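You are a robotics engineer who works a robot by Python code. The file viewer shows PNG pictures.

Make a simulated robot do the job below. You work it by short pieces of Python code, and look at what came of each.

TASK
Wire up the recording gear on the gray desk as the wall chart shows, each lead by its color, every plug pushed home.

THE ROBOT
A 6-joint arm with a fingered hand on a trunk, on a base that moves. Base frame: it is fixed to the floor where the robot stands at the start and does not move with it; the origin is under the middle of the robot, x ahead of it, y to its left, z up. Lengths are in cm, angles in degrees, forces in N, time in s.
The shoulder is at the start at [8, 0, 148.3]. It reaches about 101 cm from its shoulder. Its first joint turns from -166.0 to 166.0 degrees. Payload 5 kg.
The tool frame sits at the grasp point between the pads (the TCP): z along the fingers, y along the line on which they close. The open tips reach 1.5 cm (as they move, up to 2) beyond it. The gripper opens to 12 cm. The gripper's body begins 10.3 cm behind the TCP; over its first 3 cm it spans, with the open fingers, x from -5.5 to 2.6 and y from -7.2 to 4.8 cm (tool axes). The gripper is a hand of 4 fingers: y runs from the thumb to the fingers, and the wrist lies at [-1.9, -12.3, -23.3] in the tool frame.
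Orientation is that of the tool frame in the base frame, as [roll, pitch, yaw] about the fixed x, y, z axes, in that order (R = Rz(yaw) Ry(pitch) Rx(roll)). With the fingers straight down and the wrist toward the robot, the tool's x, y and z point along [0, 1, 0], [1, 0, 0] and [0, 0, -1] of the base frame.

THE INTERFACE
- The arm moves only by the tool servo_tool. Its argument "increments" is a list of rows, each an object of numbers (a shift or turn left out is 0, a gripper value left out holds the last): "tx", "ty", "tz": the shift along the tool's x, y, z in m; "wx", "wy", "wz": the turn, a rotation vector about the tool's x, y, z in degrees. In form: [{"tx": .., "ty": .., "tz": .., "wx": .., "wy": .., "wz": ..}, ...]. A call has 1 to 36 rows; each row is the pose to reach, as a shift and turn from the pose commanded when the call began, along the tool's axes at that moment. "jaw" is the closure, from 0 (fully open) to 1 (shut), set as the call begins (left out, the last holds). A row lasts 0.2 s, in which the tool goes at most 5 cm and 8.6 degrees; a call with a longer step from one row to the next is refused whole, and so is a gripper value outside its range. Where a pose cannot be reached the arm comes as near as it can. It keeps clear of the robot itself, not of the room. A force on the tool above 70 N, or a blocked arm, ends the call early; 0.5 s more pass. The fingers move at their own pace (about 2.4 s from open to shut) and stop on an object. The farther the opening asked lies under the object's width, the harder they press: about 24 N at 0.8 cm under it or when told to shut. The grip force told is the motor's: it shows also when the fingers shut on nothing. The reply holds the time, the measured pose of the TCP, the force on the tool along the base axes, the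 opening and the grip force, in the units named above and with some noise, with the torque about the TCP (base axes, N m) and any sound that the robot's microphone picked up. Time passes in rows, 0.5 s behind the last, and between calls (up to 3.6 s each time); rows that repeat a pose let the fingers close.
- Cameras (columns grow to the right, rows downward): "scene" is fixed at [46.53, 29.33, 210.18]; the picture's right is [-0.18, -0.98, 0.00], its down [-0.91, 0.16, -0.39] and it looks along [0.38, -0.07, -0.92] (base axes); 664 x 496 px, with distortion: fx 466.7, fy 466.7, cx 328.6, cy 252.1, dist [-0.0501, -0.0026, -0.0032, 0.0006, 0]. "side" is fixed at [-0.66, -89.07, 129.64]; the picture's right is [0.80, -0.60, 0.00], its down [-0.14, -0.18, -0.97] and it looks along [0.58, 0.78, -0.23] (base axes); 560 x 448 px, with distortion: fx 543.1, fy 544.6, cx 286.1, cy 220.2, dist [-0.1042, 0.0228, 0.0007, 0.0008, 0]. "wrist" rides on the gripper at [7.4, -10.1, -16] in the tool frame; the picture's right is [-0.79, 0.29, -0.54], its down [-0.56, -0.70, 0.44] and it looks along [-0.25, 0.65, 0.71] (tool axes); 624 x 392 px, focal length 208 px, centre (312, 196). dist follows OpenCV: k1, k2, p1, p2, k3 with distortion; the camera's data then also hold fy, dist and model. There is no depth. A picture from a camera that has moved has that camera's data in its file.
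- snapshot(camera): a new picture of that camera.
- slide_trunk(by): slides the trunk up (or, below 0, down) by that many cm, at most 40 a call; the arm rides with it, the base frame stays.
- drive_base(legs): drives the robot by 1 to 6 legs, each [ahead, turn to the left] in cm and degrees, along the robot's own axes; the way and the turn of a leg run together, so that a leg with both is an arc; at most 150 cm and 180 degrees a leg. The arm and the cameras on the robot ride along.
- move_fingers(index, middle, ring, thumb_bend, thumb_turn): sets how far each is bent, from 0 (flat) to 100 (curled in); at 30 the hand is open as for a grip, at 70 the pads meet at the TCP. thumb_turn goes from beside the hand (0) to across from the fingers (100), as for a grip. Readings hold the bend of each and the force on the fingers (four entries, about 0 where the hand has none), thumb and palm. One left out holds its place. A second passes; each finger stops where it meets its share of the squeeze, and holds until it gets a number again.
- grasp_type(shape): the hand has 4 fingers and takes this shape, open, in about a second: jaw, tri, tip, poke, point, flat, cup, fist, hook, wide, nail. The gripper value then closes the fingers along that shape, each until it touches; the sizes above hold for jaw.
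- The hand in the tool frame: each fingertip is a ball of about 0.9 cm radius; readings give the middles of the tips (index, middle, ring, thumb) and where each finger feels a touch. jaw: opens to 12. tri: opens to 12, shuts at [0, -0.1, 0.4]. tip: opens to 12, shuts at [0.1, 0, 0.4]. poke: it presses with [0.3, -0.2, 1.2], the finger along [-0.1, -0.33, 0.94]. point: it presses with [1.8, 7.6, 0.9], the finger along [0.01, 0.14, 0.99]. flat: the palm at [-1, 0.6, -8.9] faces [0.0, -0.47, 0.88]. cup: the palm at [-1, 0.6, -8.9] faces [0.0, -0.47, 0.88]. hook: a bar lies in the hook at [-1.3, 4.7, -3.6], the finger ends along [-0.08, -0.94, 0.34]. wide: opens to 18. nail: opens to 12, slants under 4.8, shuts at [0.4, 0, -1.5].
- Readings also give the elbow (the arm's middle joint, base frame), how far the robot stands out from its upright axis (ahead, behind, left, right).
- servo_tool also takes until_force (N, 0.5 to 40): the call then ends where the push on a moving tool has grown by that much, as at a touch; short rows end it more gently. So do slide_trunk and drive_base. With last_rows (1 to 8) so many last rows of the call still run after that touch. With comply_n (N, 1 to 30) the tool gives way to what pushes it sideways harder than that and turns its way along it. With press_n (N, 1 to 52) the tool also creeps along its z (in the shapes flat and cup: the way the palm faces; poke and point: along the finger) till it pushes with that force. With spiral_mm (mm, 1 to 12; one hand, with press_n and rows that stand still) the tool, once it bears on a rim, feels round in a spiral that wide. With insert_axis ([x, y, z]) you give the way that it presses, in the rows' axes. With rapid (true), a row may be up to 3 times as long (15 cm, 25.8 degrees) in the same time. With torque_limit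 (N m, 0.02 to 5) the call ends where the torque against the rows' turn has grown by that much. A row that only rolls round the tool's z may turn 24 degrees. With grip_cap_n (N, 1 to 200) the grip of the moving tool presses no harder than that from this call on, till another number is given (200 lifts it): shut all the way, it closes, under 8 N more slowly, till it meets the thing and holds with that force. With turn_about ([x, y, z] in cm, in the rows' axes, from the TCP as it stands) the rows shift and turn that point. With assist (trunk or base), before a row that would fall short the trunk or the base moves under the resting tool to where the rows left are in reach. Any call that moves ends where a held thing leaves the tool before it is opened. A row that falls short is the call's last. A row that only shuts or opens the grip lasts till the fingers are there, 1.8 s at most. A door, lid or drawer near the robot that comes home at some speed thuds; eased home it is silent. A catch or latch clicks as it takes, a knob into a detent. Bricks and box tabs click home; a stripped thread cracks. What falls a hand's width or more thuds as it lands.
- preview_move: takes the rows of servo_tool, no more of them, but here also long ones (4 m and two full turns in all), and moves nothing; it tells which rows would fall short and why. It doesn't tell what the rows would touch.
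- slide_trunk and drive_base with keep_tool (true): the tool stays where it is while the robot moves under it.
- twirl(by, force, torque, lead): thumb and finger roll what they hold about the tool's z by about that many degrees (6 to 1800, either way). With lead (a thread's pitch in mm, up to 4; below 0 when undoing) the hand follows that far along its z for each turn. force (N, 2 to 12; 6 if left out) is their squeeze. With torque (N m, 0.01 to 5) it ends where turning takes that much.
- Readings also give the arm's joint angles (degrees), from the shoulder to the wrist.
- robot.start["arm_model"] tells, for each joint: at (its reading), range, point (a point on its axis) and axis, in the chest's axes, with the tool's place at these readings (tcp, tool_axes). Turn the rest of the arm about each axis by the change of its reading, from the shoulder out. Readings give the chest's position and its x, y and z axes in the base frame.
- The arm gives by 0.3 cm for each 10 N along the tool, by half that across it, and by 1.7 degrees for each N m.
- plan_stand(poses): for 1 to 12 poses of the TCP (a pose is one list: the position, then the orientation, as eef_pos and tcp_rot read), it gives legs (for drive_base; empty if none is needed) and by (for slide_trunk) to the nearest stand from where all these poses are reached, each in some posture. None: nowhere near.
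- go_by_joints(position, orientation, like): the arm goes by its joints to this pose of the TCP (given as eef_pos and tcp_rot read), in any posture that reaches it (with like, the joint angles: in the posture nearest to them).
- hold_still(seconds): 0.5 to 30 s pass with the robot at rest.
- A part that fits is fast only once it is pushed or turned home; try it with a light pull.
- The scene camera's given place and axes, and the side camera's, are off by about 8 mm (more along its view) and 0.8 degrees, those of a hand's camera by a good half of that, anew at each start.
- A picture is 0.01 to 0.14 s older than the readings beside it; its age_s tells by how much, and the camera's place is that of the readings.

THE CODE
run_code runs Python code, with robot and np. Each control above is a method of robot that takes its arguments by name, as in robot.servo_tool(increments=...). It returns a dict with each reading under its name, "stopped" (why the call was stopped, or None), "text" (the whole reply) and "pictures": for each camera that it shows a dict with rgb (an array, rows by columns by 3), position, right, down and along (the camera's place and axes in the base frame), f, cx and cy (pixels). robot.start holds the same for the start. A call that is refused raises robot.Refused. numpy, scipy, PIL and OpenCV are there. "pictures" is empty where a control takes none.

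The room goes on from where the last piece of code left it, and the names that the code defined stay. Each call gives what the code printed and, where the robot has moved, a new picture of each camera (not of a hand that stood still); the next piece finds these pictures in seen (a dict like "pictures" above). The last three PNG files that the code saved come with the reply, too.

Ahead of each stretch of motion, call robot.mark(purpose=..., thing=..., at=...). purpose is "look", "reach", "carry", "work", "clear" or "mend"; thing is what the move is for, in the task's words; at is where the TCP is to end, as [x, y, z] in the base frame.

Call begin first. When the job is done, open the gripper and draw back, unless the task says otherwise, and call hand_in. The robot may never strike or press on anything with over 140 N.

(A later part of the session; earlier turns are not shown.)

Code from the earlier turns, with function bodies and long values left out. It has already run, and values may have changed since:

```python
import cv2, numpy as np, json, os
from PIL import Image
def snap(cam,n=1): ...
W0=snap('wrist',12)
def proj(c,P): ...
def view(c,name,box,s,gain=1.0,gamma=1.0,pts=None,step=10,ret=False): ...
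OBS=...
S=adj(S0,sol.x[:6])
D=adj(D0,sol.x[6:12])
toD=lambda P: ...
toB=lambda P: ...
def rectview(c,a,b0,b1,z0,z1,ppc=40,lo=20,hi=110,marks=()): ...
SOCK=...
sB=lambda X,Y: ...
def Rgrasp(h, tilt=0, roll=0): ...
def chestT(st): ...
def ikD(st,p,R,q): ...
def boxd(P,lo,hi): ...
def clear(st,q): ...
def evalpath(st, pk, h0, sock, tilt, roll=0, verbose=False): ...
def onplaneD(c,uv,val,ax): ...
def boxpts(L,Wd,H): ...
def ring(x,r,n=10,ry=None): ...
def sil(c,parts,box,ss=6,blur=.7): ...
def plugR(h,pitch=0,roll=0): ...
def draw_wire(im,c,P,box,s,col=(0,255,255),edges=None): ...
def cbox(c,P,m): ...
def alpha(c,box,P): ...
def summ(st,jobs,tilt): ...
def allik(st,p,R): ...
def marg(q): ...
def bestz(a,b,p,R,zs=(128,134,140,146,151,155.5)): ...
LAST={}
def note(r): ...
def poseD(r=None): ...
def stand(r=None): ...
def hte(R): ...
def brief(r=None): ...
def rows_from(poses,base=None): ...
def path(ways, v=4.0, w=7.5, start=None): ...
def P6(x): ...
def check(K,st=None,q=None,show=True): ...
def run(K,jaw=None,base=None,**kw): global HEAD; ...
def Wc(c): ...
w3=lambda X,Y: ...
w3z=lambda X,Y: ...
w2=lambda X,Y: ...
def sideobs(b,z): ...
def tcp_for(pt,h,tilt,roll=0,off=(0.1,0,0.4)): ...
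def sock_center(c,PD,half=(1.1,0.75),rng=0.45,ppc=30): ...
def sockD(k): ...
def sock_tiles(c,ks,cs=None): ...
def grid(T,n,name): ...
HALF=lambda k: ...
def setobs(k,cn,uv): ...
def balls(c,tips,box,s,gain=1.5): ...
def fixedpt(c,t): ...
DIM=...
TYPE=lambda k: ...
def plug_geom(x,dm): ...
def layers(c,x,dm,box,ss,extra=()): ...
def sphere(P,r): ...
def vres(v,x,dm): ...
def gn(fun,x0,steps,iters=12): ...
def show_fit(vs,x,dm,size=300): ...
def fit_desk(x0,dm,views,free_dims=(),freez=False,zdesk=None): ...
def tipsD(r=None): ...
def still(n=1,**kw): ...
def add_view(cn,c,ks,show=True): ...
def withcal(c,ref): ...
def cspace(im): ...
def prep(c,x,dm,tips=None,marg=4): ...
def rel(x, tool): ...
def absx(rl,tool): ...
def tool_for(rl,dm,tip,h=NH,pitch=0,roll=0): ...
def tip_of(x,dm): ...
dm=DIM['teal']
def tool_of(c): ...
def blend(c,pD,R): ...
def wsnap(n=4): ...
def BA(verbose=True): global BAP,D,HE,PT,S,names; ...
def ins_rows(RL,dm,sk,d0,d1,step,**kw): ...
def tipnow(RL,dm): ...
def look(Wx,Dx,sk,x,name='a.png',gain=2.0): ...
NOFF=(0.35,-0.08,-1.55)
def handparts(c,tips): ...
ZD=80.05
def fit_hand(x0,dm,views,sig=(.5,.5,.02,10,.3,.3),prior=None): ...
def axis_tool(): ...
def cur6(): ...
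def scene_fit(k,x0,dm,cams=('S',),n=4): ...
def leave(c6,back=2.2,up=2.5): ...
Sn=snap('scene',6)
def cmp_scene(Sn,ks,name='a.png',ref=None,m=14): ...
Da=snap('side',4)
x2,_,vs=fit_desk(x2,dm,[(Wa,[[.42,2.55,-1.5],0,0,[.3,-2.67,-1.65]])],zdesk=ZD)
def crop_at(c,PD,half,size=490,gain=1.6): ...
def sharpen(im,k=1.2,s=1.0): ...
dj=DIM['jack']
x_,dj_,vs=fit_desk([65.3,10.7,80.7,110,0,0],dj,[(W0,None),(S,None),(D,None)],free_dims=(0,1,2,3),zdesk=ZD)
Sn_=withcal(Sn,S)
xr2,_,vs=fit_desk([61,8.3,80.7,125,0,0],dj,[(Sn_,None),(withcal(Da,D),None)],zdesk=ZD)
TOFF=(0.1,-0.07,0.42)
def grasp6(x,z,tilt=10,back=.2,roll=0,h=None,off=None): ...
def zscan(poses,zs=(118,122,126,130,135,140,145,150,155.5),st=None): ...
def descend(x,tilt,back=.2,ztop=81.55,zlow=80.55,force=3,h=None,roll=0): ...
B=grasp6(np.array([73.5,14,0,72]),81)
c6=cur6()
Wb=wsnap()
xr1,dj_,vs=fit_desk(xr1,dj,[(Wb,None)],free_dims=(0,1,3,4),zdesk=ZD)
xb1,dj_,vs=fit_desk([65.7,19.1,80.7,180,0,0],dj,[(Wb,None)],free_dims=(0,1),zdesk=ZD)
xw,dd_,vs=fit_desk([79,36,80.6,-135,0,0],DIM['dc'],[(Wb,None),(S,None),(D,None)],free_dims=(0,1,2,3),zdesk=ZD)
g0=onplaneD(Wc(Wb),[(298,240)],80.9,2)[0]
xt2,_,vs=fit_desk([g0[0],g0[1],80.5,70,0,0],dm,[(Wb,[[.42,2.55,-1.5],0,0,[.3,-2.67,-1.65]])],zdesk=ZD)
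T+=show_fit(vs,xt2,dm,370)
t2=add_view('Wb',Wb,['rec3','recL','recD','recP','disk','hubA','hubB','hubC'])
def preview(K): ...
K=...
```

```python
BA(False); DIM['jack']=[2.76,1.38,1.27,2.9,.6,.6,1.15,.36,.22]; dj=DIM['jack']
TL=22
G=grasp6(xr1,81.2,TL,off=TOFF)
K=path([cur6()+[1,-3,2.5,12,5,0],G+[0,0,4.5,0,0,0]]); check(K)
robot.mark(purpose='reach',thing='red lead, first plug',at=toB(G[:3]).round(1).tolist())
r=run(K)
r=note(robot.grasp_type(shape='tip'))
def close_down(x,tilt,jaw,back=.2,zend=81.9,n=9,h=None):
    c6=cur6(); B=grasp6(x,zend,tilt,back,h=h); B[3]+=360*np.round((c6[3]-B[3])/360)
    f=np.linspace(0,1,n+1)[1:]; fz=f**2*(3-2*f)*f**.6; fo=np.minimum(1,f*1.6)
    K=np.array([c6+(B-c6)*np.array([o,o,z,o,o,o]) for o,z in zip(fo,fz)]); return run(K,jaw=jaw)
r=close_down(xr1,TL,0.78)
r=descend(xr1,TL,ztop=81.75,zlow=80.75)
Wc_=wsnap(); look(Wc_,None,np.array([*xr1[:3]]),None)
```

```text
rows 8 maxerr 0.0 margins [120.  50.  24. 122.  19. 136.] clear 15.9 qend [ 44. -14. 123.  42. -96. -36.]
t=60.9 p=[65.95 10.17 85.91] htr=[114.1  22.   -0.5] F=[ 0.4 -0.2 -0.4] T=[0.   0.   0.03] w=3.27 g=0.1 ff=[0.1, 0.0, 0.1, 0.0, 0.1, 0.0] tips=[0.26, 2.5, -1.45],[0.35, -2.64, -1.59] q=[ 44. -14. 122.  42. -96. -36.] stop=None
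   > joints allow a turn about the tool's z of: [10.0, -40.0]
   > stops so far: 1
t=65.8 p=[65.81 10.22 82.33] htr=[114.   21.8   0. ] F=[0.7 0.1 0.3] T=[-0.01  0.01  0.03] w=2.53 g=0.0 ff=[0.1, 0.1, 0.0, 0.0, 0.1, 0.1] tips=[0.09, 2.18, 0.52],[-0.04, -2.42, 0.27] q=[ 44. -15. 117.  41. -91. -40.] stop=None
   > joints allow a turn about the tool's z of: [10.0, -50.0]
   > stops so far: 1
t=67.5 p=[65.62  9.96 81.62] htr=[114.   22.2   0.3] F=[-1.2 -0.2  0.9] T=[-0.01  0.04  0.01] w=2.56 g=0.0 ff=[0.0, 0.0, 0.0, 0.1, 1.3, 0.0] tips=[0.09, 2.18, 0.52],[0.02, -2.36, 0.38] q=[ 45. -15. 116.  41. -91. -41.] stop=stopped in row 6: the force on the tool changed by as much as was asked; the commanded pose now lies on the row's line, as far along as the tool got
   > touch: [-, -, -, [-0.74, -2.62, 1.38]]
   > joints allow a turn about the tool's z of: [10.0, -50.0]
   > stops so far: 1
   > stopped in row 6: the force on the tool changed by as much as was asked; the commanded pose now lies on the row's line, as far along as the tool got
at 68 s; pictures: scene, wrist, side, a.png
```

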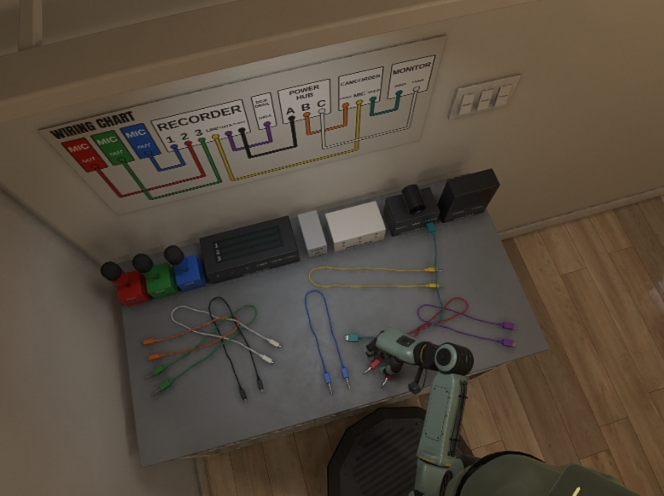

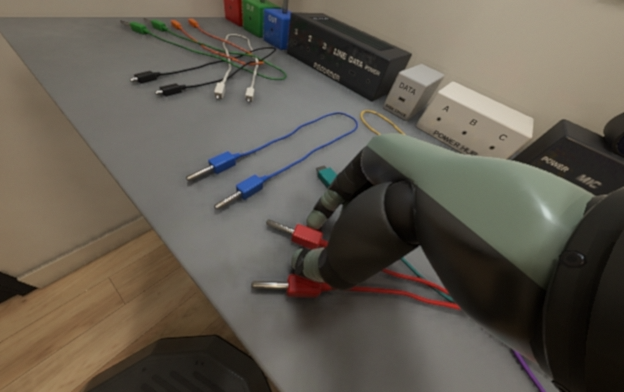

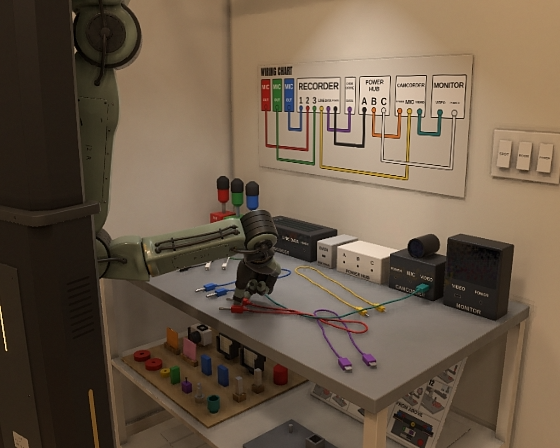

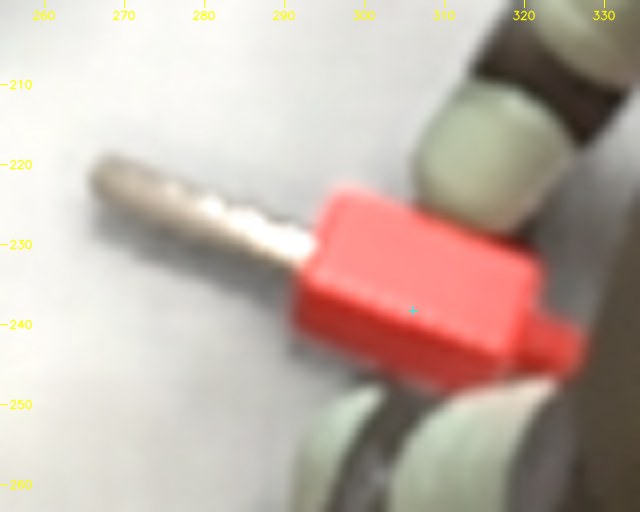

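```python
tipsT=lambda w:[[0.1,w/2+.9,0.47],0,0,[0.03,-w/2-1.08,0.35]]
xg,_,vs=fit_desk(xr1,dj,[(Wc_,tipsT(2.6))],zdesk=ZD); print(xg.round(2))
t2=add_view('Wc',Wc_,['micB','rec1','rec2','rec3','recL','recD','recP','disk','hubA','hubB']); grid(t2,10,'b.png')
r=still(2,jaw=1.0,press_n=3)
GR=poseD(); RL=rel(xg,GR); print(RL[0].round(2))
def socket(k):
    s=sockD(k).copy(); s[2]=83.33; return s
sk=socket('rec2'); print(sk)
ROLL=10
tg=tool_for(RL,dj,sk-[1.2,0,0],roll=ROLL); print(tg.round(1))
c6=cur6()
K=path([c6+[.4,-.2,2.2,-2,0,0],[81,12,88,70,TL,3],[90,30,90.3,20,TL,8],tg+[0,0,6,0,0,0]],v=3.0,w=7); check(K); preview(K)
```

```text
[ 65.65  10.63  80.68 114.74   0.     0.  ]
t=69.8 p=[65.49 10.19 81.66] htr=[113.9  22.3   0.2] F=[ 1.2 -0.8  3.2] T=[0.   0.04 0.03] w=0.95 g=23.8 ff=[23.6, 0.0, 0.0, 0.0, 26.9, 0.0] tips=[0.25, 1.21, 0.53],[-0.01, -1.51, 0.32] q=[ 44. -15. 116.  41. -91. -41.] stop=None
   > mean force: [0.12, -0.41, 3.61]
   > touch: [[0.28, 0.6, 0.41], -, -, [-0.06, -0.95, 0.39]]
   > joints allow a turn about the tool's z of: [10.0, -50.0]
   > stops so far: 1
[-0.05  0.33  1.03]
[100.85969532  42.68520711  83.33      ]
[95.  42.8 84.3 -0.6 22.2 10.2]
rows 21 maxerr 0.0 margins [120.  51.  25. 123.  14.  35.] clear 10.3 qend [-25.  45.  50. -33. -98. 137.]
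preview: every row is in reach
fingertips at the last pose, as now bent (base frame): [[91.1, 50.5, 89.5], [87.1, 50.5, 96.1], [84.7, 50.6, 96.1], [90.7, 53.1, 90.1]]
at 70 s; pictures: scene, wrist, side, b.png
```

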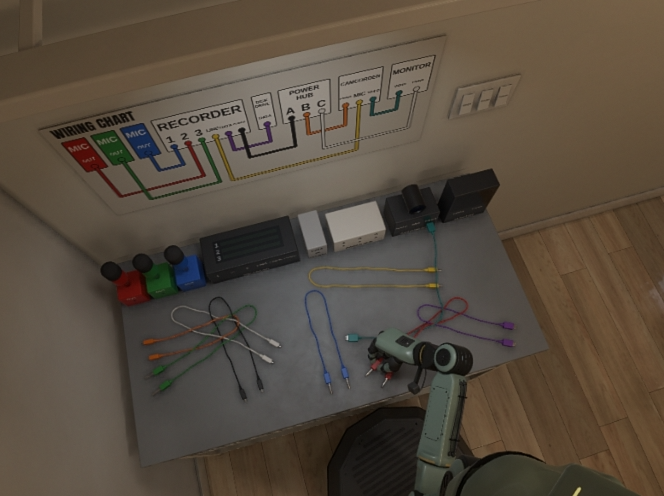

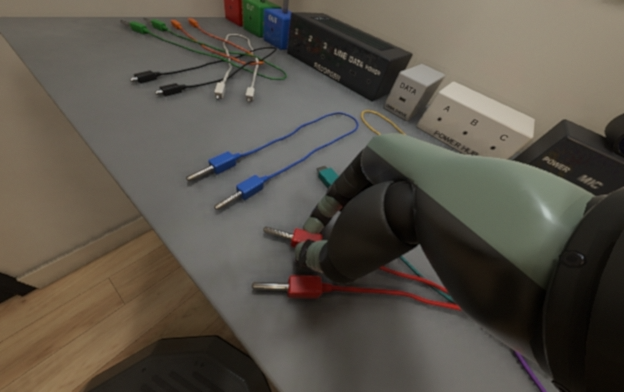

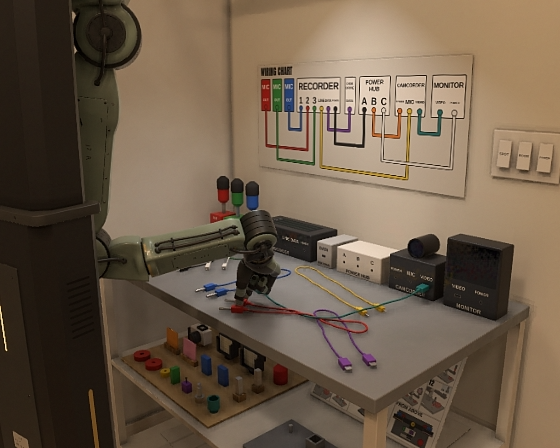

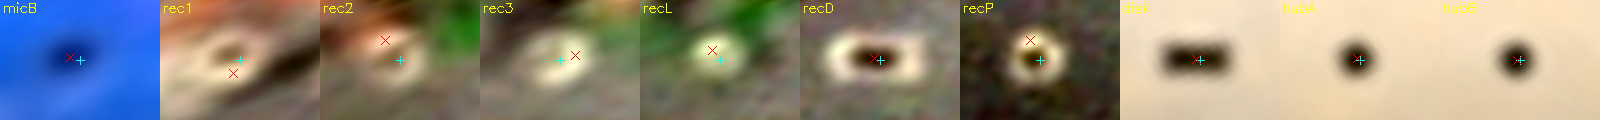

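```python
for k in ['rec1','rec2','rec3','recL','recP','micB']:
    OBS[k]=[(c,u) for c,u in OBS[k] if c!='Wc']
    if not OBS[k]: OBS.pop(k)
RL=rel(xg,tool_of(Wc_)); RL=(RL[0]*[1,0,1]+[0,-.14,0],RL[1]); print(RL[0].round(2))
sk=socket('rec2'); sk[1]=42.55
tg=tool_for(RL,dj,sk-[1.3,0,0],roll=ROLL)
K=path([c6+[.4,-.2,2.2,-2,0,0],[81,12,88,70,TL,3],[90,30,90.3,20,TL,8],tg+[0,0,6,0,0,0]],v=3.0,w=7)
robot.mark(purpose='carry',thing='red lead, first plug, to recorder input 2',at=toB(tg[:3]).round(1).tolist())
r=run(K)
if not r['stopped']:
    r=note(robot.slide_trunk(by=-6)); brief()
Wd_=wsnap(); Dd=snap('side',4)
xp=absx(RL,tool_of(Wd_)); xh,vs,c=fit_hand(xp,dj,[(Wd_,tipsT(1.0))]); print(xp.round(2),xh.round(2),c,'tip-sk',(tip_of(xh,dj)-sk).round(2))
def standoff_pic(Wx,Dx,vs,xh,dm,sk,name='a.png'):
    T=show_fit(vs,xh,dm,480); uv=proj(Wc(Wx),toB(sk))[0]
    T.append(view(Wx,'',(int(uv[0])-20,int(uv[1])-20,int(uv[0])+28,int(uv[1])+28),10,2.2,.8,ret=True,pts=[uv],step=0))
    if Dx is not None: T+=show_fit([prep(withcal(Dx,D),xh,dm,marg=7)],xh,dm,480)
    grid(T,3,name)
standoff_pic(Wd_,Dd,vs,xh,dj,sk)
```

```text
[ 0.09 -0.14  1.1 ]
t=74.3 p=[94.93 42.2  90.01] htr=[-0.3 22.7  9.9] F=[-0.1  0.2  0.4] T=[ 0.03 -0.   -0.02] w=0.91 g=10.8 ff=[14.9, 0.0, 0.0, 0.0, 14.8, 0.0] tips=[0.25, 1.21, 0.53],[0.21, -1.61, 0.36] q=[-25.  43.  52. -34. -98. 136.] stop=None
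   > touch: [[0.21, 0.61, 0.5], -, -, [0.12, -0.92, 0.2]]
   > joints allow a turn about the tool's z of: [40.0, -290.0]
   > stops so far: 1
t=75.8 p=[94.74 42.08 83.95] htr=[-0.5 22.3 10.1] F=[-0.   0.7  0.2] T=[ 0.01 -0.03 -0.01] w=0.94 g=10.6 ff=[9.9, 0.0, 0.0, 0.0, 9.8, 0.0] tips=[0.25, 1.21, 0.53],[0.23, -1.58, 0.39] q=[-25.  43.  52. -34. -98. 136.] stop=None
   > touch: [[0.17, 0.68, 0.57], -, -, [0.18, -0.94, 0.39]]
   > stops so far: 1
[ 9.522e+01  4.236e+01  8.302e+01  3.100e-01 -1.000e-02  9.960e+00] [ 9.527e+01  4.237e+01  8.303e+01 -2.080e+00  2.000e-02  9.980e+00] 1257.6512105627412 tip-sk [-1.31 -0.33 -0.3 ]
at 76 s; pictures: scene, wrist, side, a.png
```

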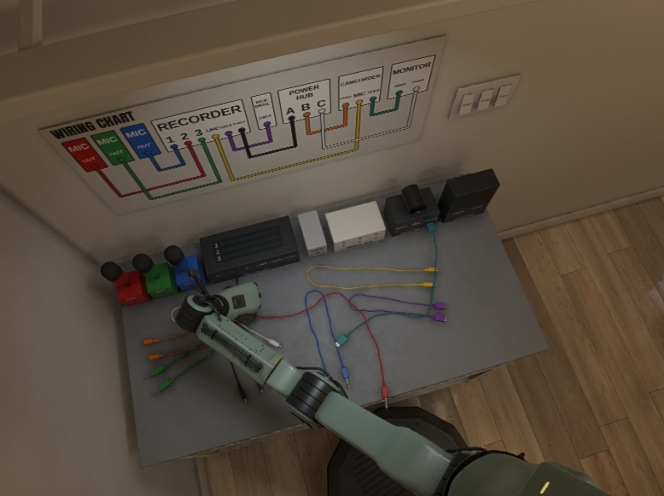

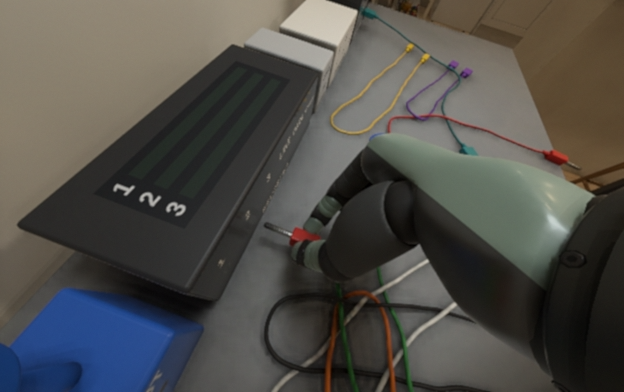

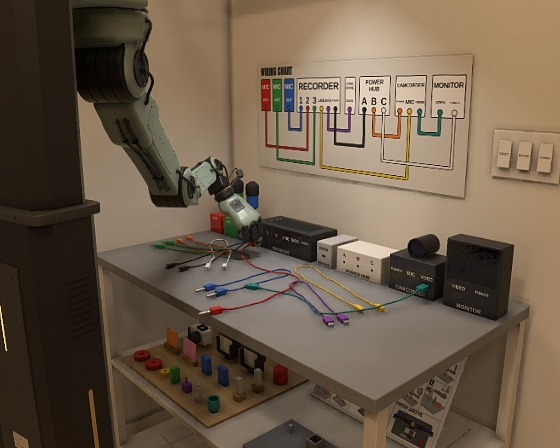

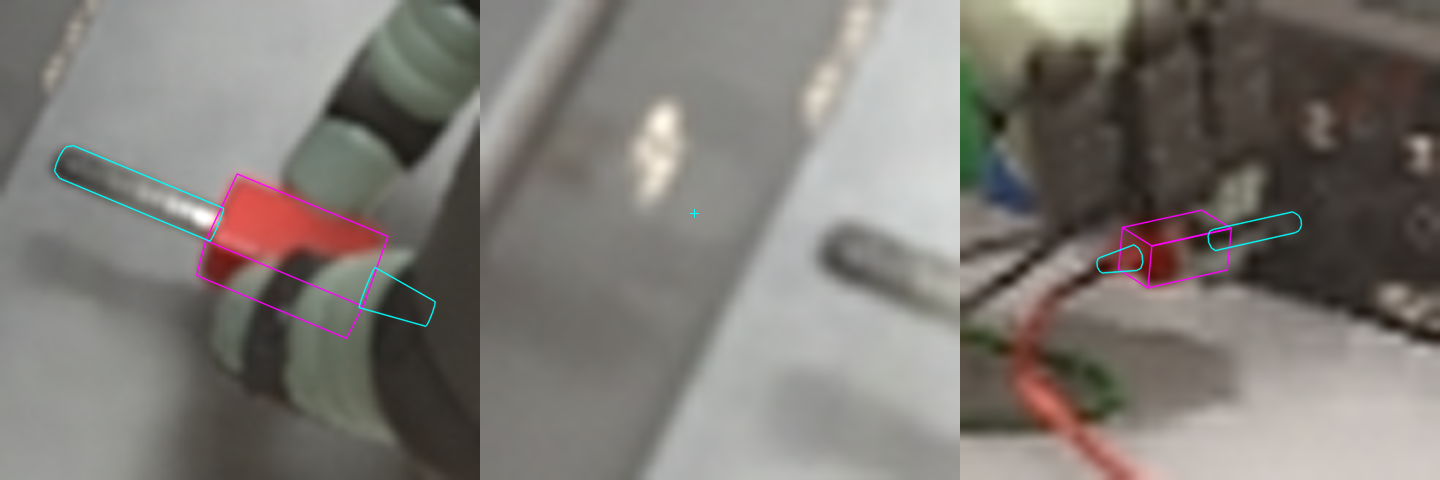

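```python
RL=rel(xh,tool_of(Wd_))
def approach(RL,dm,sk,force=3.5,**kw):
    ds=list(np.arange(-.5,.6,.13))+list(np.arange(.7,dm[3]+.35,.25))
    K=np.array([tool_for(RL,dm,sk+d*np.array([1,.004,0]),**kw) for d in ds]); K[:,3]+=360*np.round((cur6()[3]-K[0,3])/360)
    K=np.vstack([path([K[0]],v=.7,w=2)[:-1],K]); e,mg,cl,_=check(K)
    if e>.05: print('NOT RUN'); return
    r=run(K,until_force=force); print('tip-sk',(tipnow(RL,dm)-sk).round(2)); return r
robot.mark(purpose='work',thing='red lead, push plug into recorder input 2',at=toB(tool_for(RL,dj,sk+[2.9,0,0],roll=ROLL)[:3]).round(1).tolist())
r=approach(RL,dj,sk,roll=ROLL)
We=wsnap(); look(We,None,sk,None)
```

```text
rows 22 maxerr 0.0 margins [139.  73.  35. 130.  17.  36.] clear 3.8 qend [-22.  51.  37. -33. -90. 136.]
t=79.3 p=[96.96 42.31 84.21] htr=[ 1.7 22.3 10. ] F=[-0.1  0.4 -0.6] T=[-0.01  0.01 -0.05] w=1.1 g=16.1 ff=[14.9, 0.1, 0.1, 0.1, 15.0, 0.0] tips=[0.25, 1.21, 0.53],[0.11, -1.57, 0.23] q=[-24.  47.  46. -34. -95. 135.] stop=stopped in row 15: the force on the tool changed by as much as was asked; the commanded pose now lies on the row's line, as far along as the tool got
   > touch: [[0.18, 0.63, 0.4], -, -, [0.04, -0.9, 0.26]]
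   > joints allow a turn about the tool's z of: [30.0, -250.0]
   > stops so far: 1
   > stopped in row 15: the force on the tool changed by as much as was asked; the commanded pose now lies on the row's line, as far along as the tool got
tip-sk [ 0.92  0.1  -0.06]
at 79 s; pictures: scene, wrist, side, a.png
```

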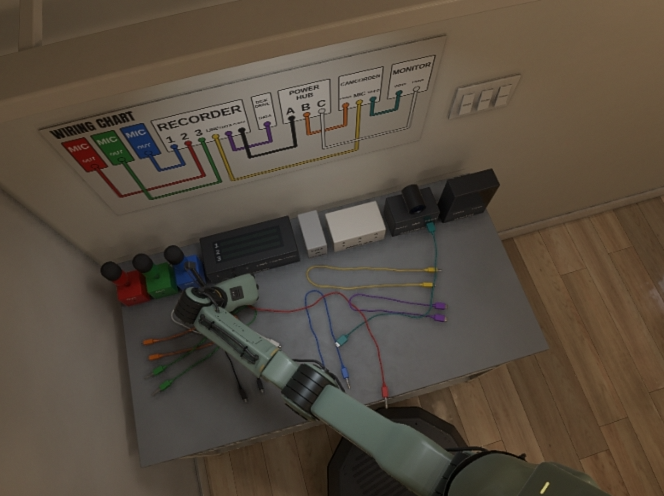

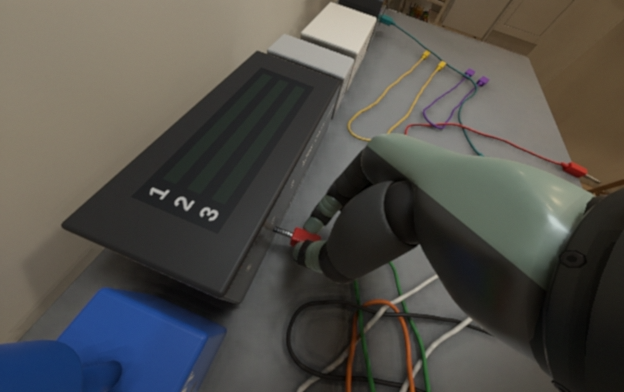

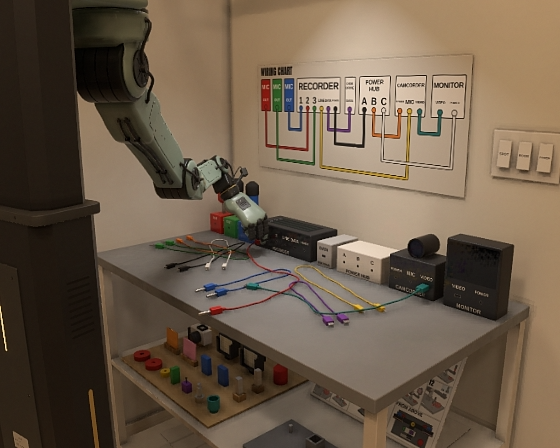

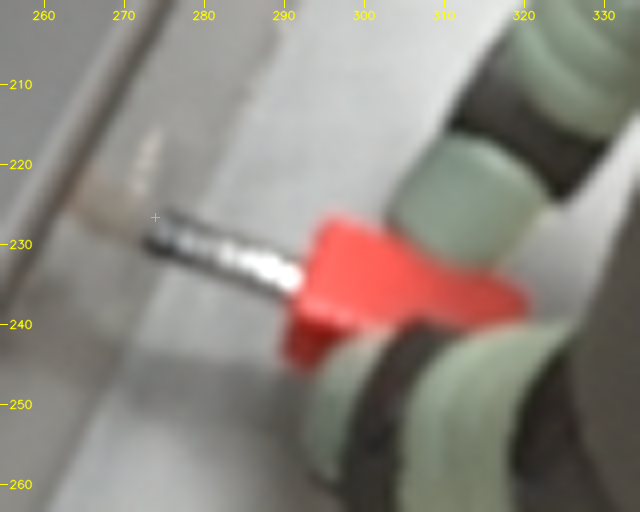

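```python
def push(RL,dm,sk,force=12,extra=.9,step=.22,**kw):
    d0=(tipnow(RL,dm)-sk)[0]; c6=cur6()
    K=np.array([c6+[d,d*.004,0,0,0,0] for d in np.arange(step,dm[3]-d0+extra,step)]); check(K)
    r=run(K,until_force=force,**kw); print('tip-sk',(tipnow(RL,dm)-sk).round(2)); return r
r=push(RL,dj,sk)
We=wsnap(); De=snap('side',4); look(We,De,sk,None)
```

```text
rows 13 maxerr 0.0 margins [140.  71.  30. 130.  21.  35.] clear 3.4 qend [-22.  53.  32. -34. -88. 137.]
t=81.0 p=[97.64 42.28 84.08] htr=[ 1.8 22.3 10.2] F=[2.7 1.3 2.3] T=[ 0.   -0.06 -0.04] w=0.89 g=23.3 ff=[21.5, 0.0, 0.1, 0.1, 23.2, 0.0] tips=[0.43, 1.09, 0.53],[-0.32, -1.6, 0.27] q=[-23.  47.  45. -34. -94. 135.] stop=stopped in row 6: the force on the tool changed by as much as was asked; the commanded pose now lies on the row's line, as far along as the tool got
   > touch: [[0.42, 0.46, 0.49], -, -, [-0.29, -1.02, 0.23]]
   > joints allow a turn about the tool's z of: [30.0, -250.0]
   > stops so far: 1
   > stopped in row 6: the force on the tool changed by as much as was asked; the commanded pose now lies on the row's line, as far along as the tool got
tip-sk [ 1.6   0.08 -0.18]
at 81 s; pictures: scene, wrist, side, a.png
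```

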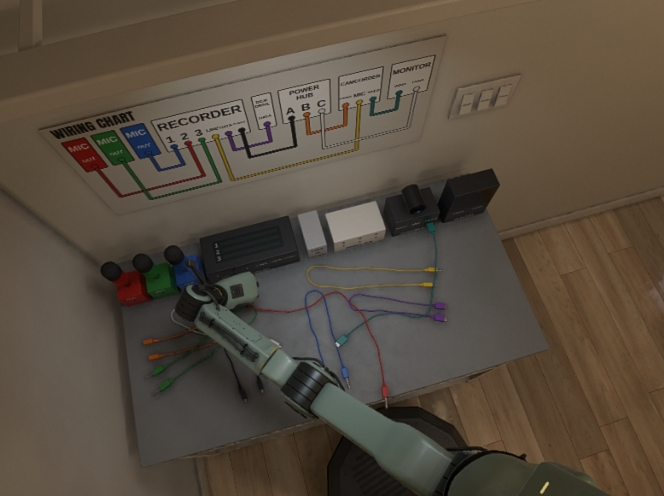

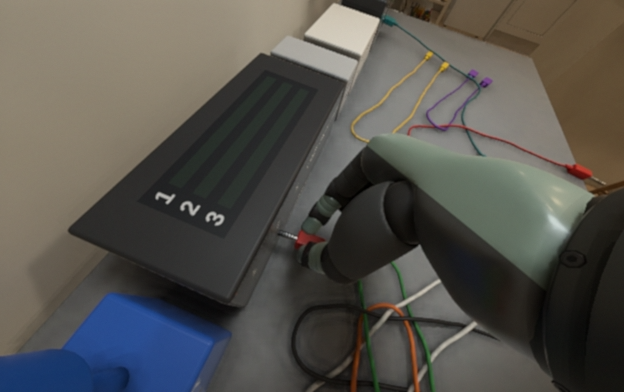

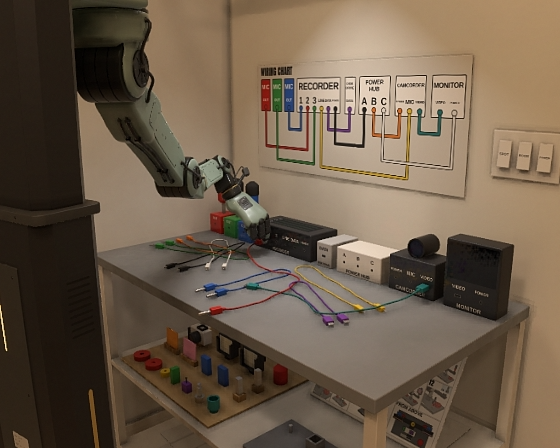

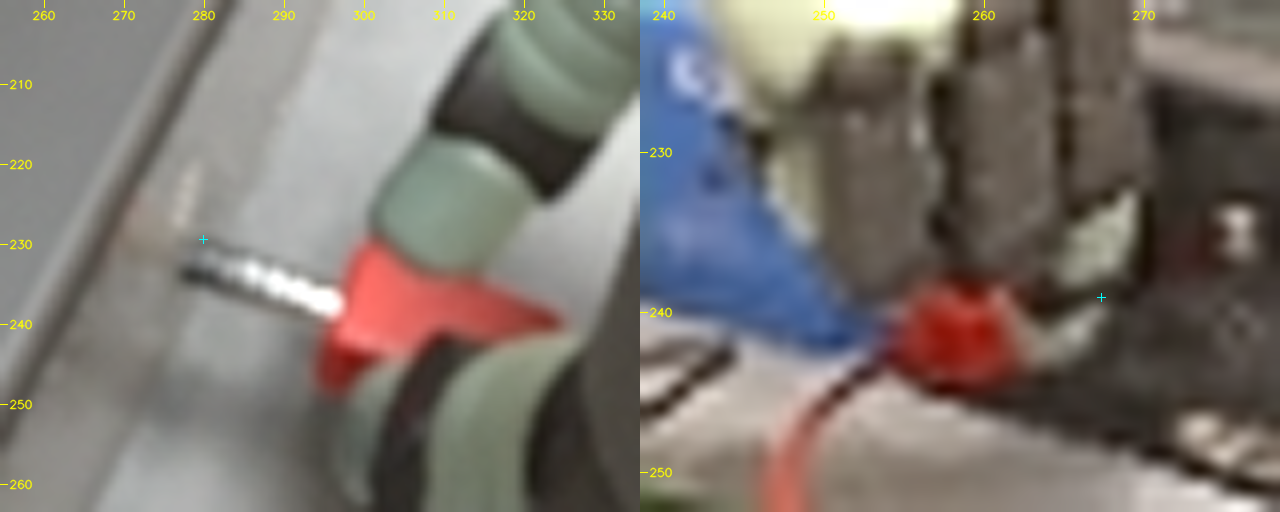

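```python
def fit_partial(x0,dm,Wx,tips,aface,sig=(.6,.5,.02,10,.3,.3)):
    x=np.array(x0,float); prior=x.copy()
    for rep in range(3):
        d=list(dm); d[3]=max(.12,min(dm[3],aface-(x[0]+dm[0]/2)))
        v=prep(Wx,x,d,tips)
        fun=lambda p:np.concatenate([vres(v,p,d),np.repeat((p-prior)/np.array(sig),6)])
        x,c=gn(fun,x,np.array([.04,.04,.01,1.2,.3,.3]))
    return x,[v],d
xp=absx(RL,tool_of(We)); x0=xp+[-.6,0,0,4,0,0]
x1_,vs,d1=fit_partial(x0,dj,We,tipsT(.9),sk[0]); print(xp.round(2),x1_.round(2),d1[3],tip_of(x1_,d1).round(2))
T=show_fit(vs,x1_,d1,480)+show_fit([prep(withcal(De,D),x1_,d1,marg=7)],x1_,d1,480); grid(T,2,'a.png')
mk=[(b,z) for b in (46.8,42.55,38.3,34.05) for z in (83.33,85.45)]
Image.fromarray(np.vstack([rectview(Wc(c),100.88,50,30,80,89,45,40,150,marks=mk) for c in (Wd_,We)])).save('b.png')
```

```text
[98.2  42.58 83.25  0.17  0.14  9.98] [97.62 42.71 83.24  1.53  0.16  9.97] 1.8622063950310235 [100.86  42.79  83.25]
at 81 s; pictures: a.png, b.png
```

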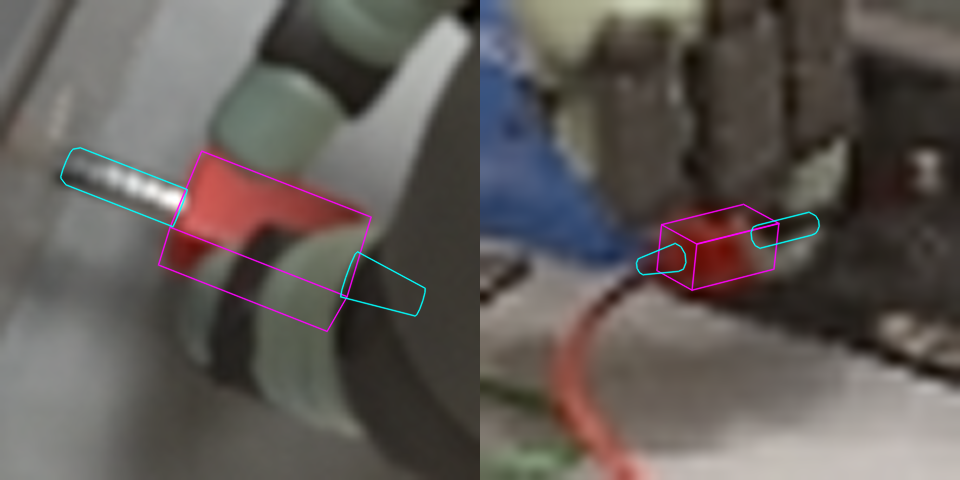

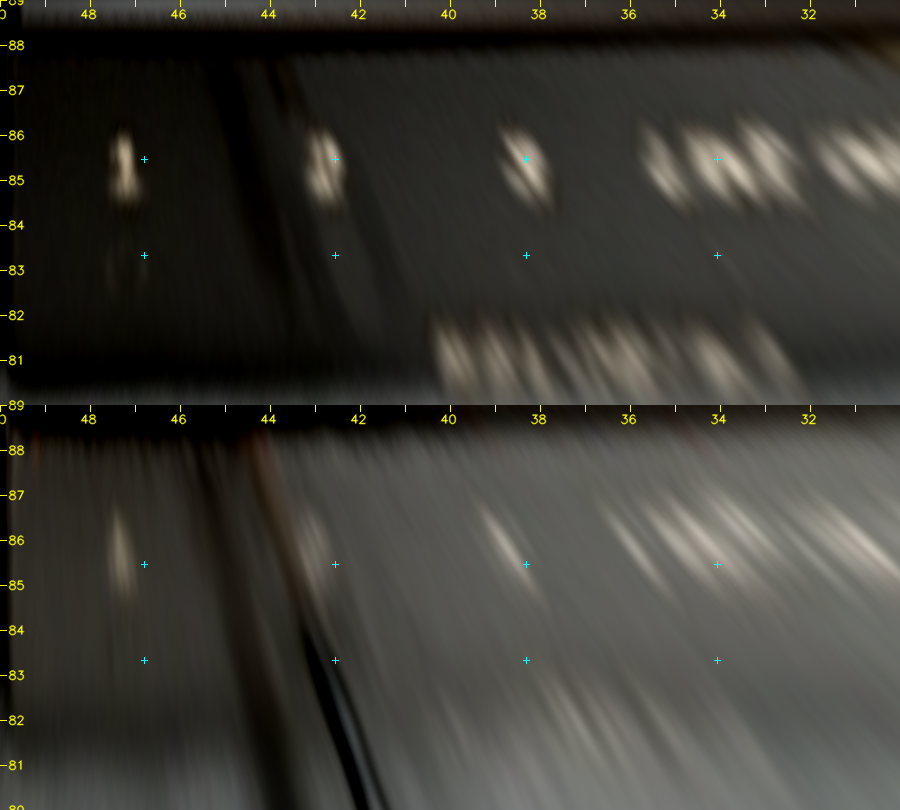

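```python
SOCK.update(rec1=46.95,rec2=42.55,rec3=38.1)
c6=cur6(); r=run(np.array([c6+[0,.1,.12,0,0,0],c6+[0,.18,.22,0,0,0]]))
r=still(3,press_n=10,spiral_mm=2,insert_axis=axis_tool()); print('tip-sk',(tipnow(RL,dj)-sk).round(2))
We=wsnap(); De=snap('side',4); look(We,De,sk,None)
```

```text
t=81.9 p=[97.56 42.35 84.39] htr=[ 1.8 22.1 10.1] F=[-1.2  2.4 -0.8] T=[ 0.01 -0.04  0.07] w=0.84 g=22.0 ff=[18.9, 0.0, 0.0, 0.0, 20.8, 0.0] tips=[0.14, 1.04, 0.47],[-0.05, -1.62, 0.27] q=[-23.  47.  45. -34. -94. 134.] stop=None
   > touch: [[0.14, 0.61, 0.5], -, -, [-0.02, -0.9, 0.34]]
   > joints allow a turn about the tool's z of: [30.0, -250.0]
   > stops so far: 1
t=86.0 p=[98.1  42.38 84.27] htr=[ 5.5 22.4  9.5] F=[-2.7  2.1  0.2] T=[-0.01  0.    0.02] w=0.93 g=24.6 ff=[21.0, 0.1, 0.1, 0.0, 22.2, 0.1] tips=[0.24, 1.16, 0.57],[0.24, -1.57, 0.31] q=[-23.  47.  46. -34. -92. 131.] stop=stopped in row 3: it sank and bears again, or is held from two sides; the commanded pose is now the measured one
   > mean force: [-4.56, 0.91, -0.63]
   > touch: [[0.31, 0.55, 0.42], -, -, [0.04, -0.89, 0.28]]
   > joints allow a turn about the tool's z of: [20.0, -240.0]
   > the tool went since the first touch: [0.6, 0.06, -0.08]
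   > stops so far: 1
   > stopped in row 3: it sank and bears again, or is held from two sides; the commanded pose is now the measured one
tip-sk [2.04 0.48 0.02]
at 86 s; pictures: scene, wrist, side, a.png
```

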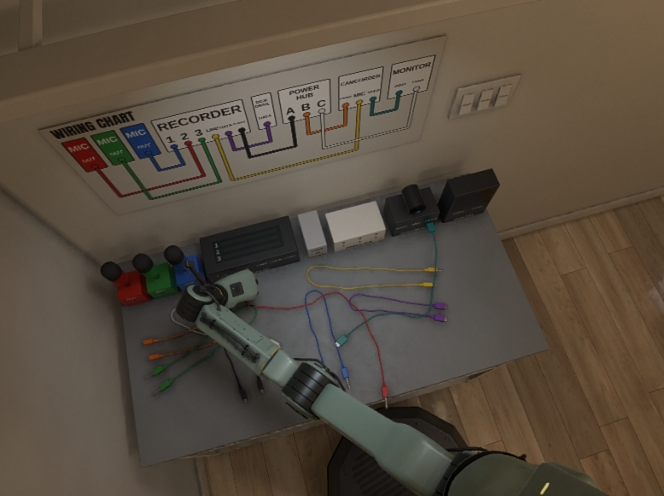

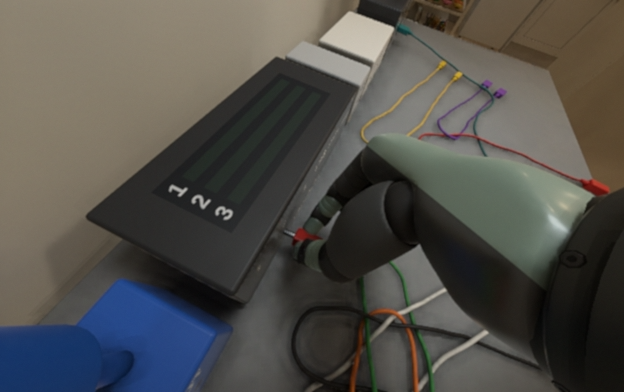

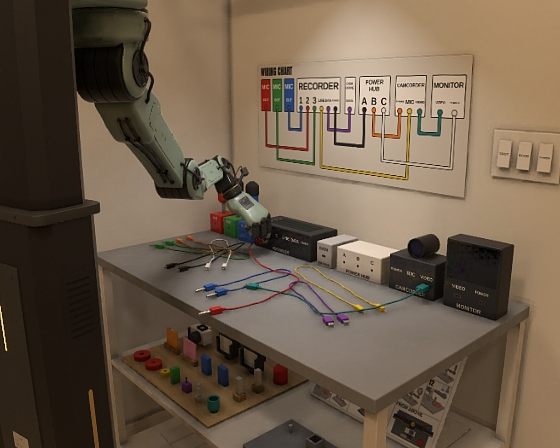

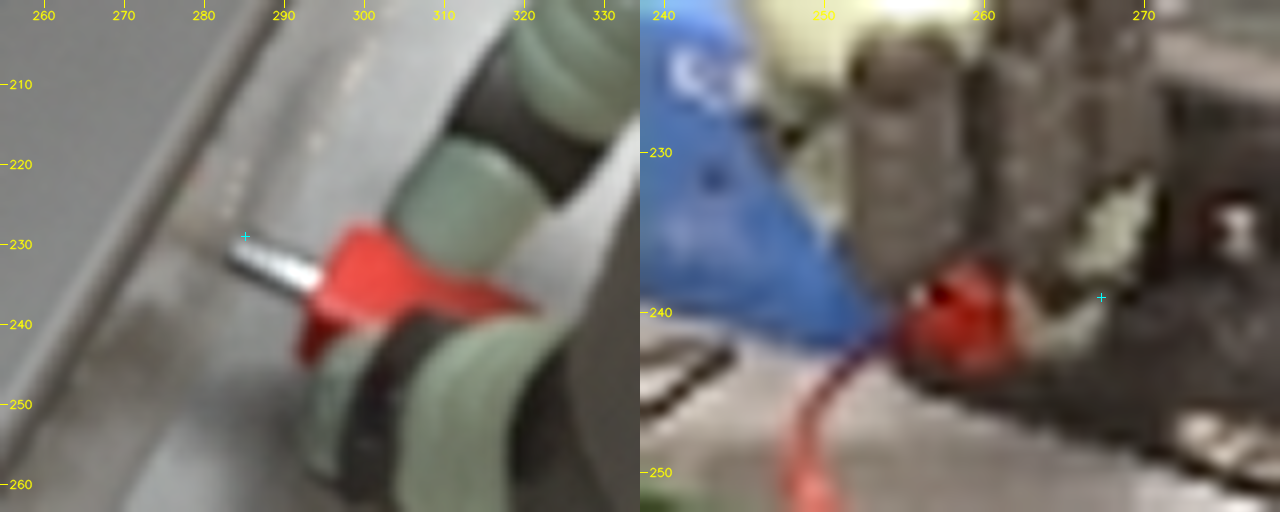

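```python
r=still(3,press_n=15,spiral_mm=1.5,insert_axis=axis_tool()); print('tip-sk',(tipnow(RL,dj)-sk).round(2))
We=wsnap(); De=snap('side',4); look(We,De,sk,None)
```

```text
t=90.9 p=[99.37 42.63 84.25] htr=[ 3.2 21.5  8.6] F=[-5.7  0.2  0.9] T=[-0.01 -0.01  0.09] w=0.93 g=24.1 ff=[21.7, 0.1, 0.0, 0.1, 22.3, 0.0] tips=[0.24, 1.16, 0.57],[0.1, -1.5, 0.31] q=[-23.  53.  33. -34. -89. 136.] stop=stopped in row 3: it sank and bears again, or is held from two sides; the commanded pose is now the measured one
   > mean force: [-7.73, -0.66, -0.31]
   > touch: [[0.27, 0.68, 0.4], -, -, [0.07, -0.9, 0.28]]
   > joints allow a turn about the tool's z of: [0.0, -220.0]
   > the tool went since the first touch: [1.21, 0.22, -0.04]
   > heard: snap
   > stops so far: 1
   > stopped in row 3: it sank and bears again, or is held from two sides; the commanded pose is now the measured one
tip-sk [ 3.31  0.53 -0.09]
at 91 s; pictures: scene, wrist, side, a.png
```

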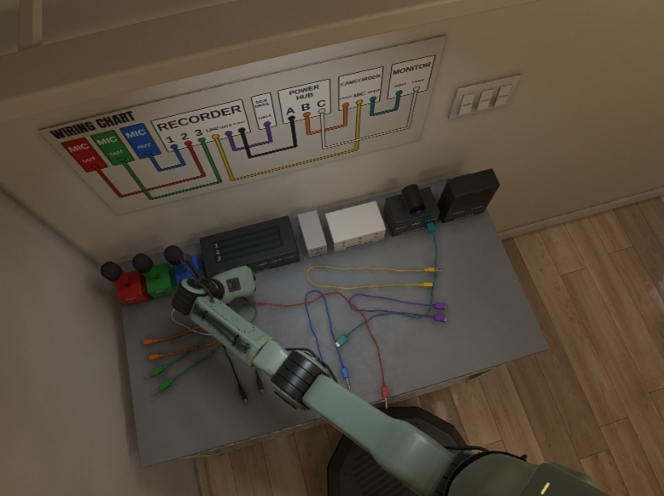

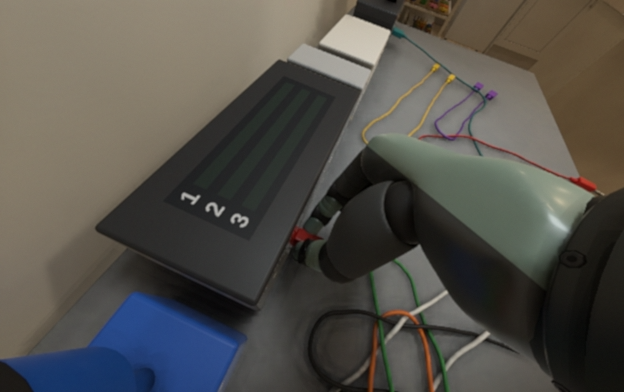

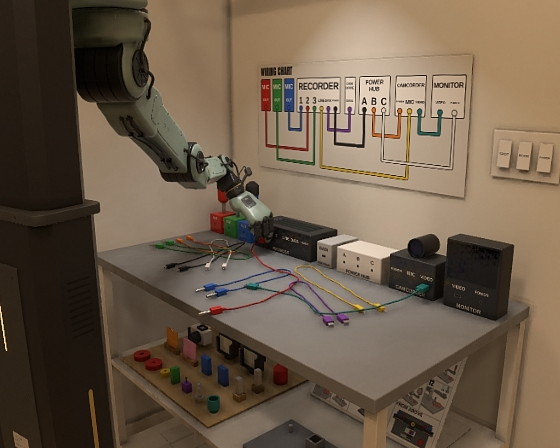

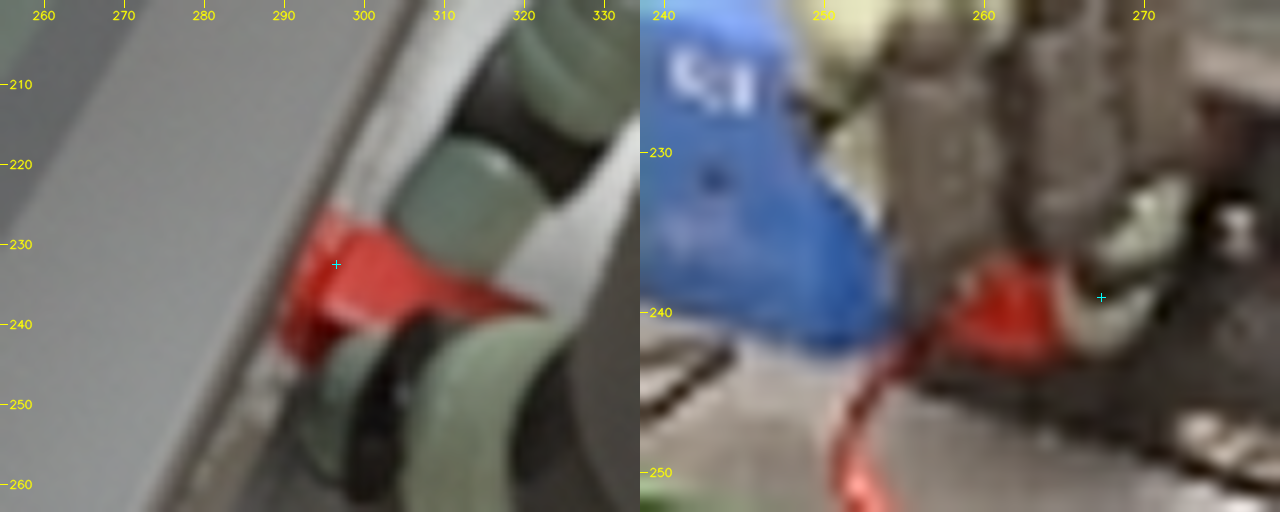

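```python
def tug(force=None):
    c6=cur6(); f0=toD(LAST['ft_force'])[0]
    K=np.array([c6+[-d,0,0,0,0,0] for d in np.arange(.1,.95,.1)])
    return run(K,until_force=force or float(np.clip(2.0-f0,3,8)))
robot.mark(purpose='work',thing='red lead, light pull on the plug in input 2',at=LAST['eef_pos'])
r=tug()
Sn=snap('scene',8); Dn=snap('side',6); Wn=wsnap()
def topview(c,a0,a1,b0,b1,ppc=16,z=80.35,gain=1.6):
    As=np.arange(a1,a0,-1/ppc); Bs=np.arange(b1,b0,-1/ppc); B,A=np.meshgrid(Bs,As)
    uv=proj(c,toB(np.c_[A.ravel(),B.ravel(),np.full(A.size,z)])).astype(np.float32)
    im=cv2.remap(sharpen(c['rgb'].astype(np.float32),.7),uv[:,0].reshape(A.shape),uv[:,1].reshape(A.shape),cv2.INTER_CUBIC)
    im=np.ascontiguousarray((255*(np.clip(im*gain,0,255)/255)**.85).astype(np.uint8))
    for b in range(int(np.ceil(b0/5))*5,int(b1),5):
        x=int((b1-b)*ppc); cv2.line(im,(x,0),(x,7),(255,255,0),1); cv2.putText(im,str(b),(x-9,19),0,.4,(255,255,0),1,cv2.LINE_AA)
    for a in range(int(np.ceil(a0/5))*5,int(a1),5):
        y=int((a1-a)*ppc); cv2.line(im,(0,y),(7,y),(255,255,0),1); cv2.putText(im,str(a),(9,y+4),0,.4,(255,255,0),1,cv2.LINE_AA)
    return im
Image.fromarray(topview(withcal(Sn,S),53,104,-25,48,18)).save('a.png')
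view(Wd_,'b.png',(370,30,590,185),6,1.6,.85,step=0)
```

```text
t=93.3 p=[99.18 42.56 84.3 ] htr=[ 3.3 21.6  8.6] F=[2.1 1.4 0.3] T=[0.   0.   0.06] w=0.85 g=23.6 ff=[21.4, 0.1, 0.0, 0.0, 22.0, 0.1] tips=[0.24, 1.16, 0.57],[0.27, -1.55, 0.34] q=[-23.  52.  36. -34. -90. 135.] stop=stopped in row 9: the force on the tool changed by as much as was asked; the commanded pose now lies on the row's line, as far along as the tool got
   > touch: [[0.29, 0.65, 0.34], -, -, [0.22, -0.88, 0.41]]
   > joints allow a turn about the tool's z of: [10.0, -230.0]
   > stops so far: 1
   > stopped in row 9: the force on the tool changed by as much as was asked; the commanded pose now lies on the row's line, as far along as the tool got
at 93 s; pictures: scene, wrist, side, a.png, b.png
```

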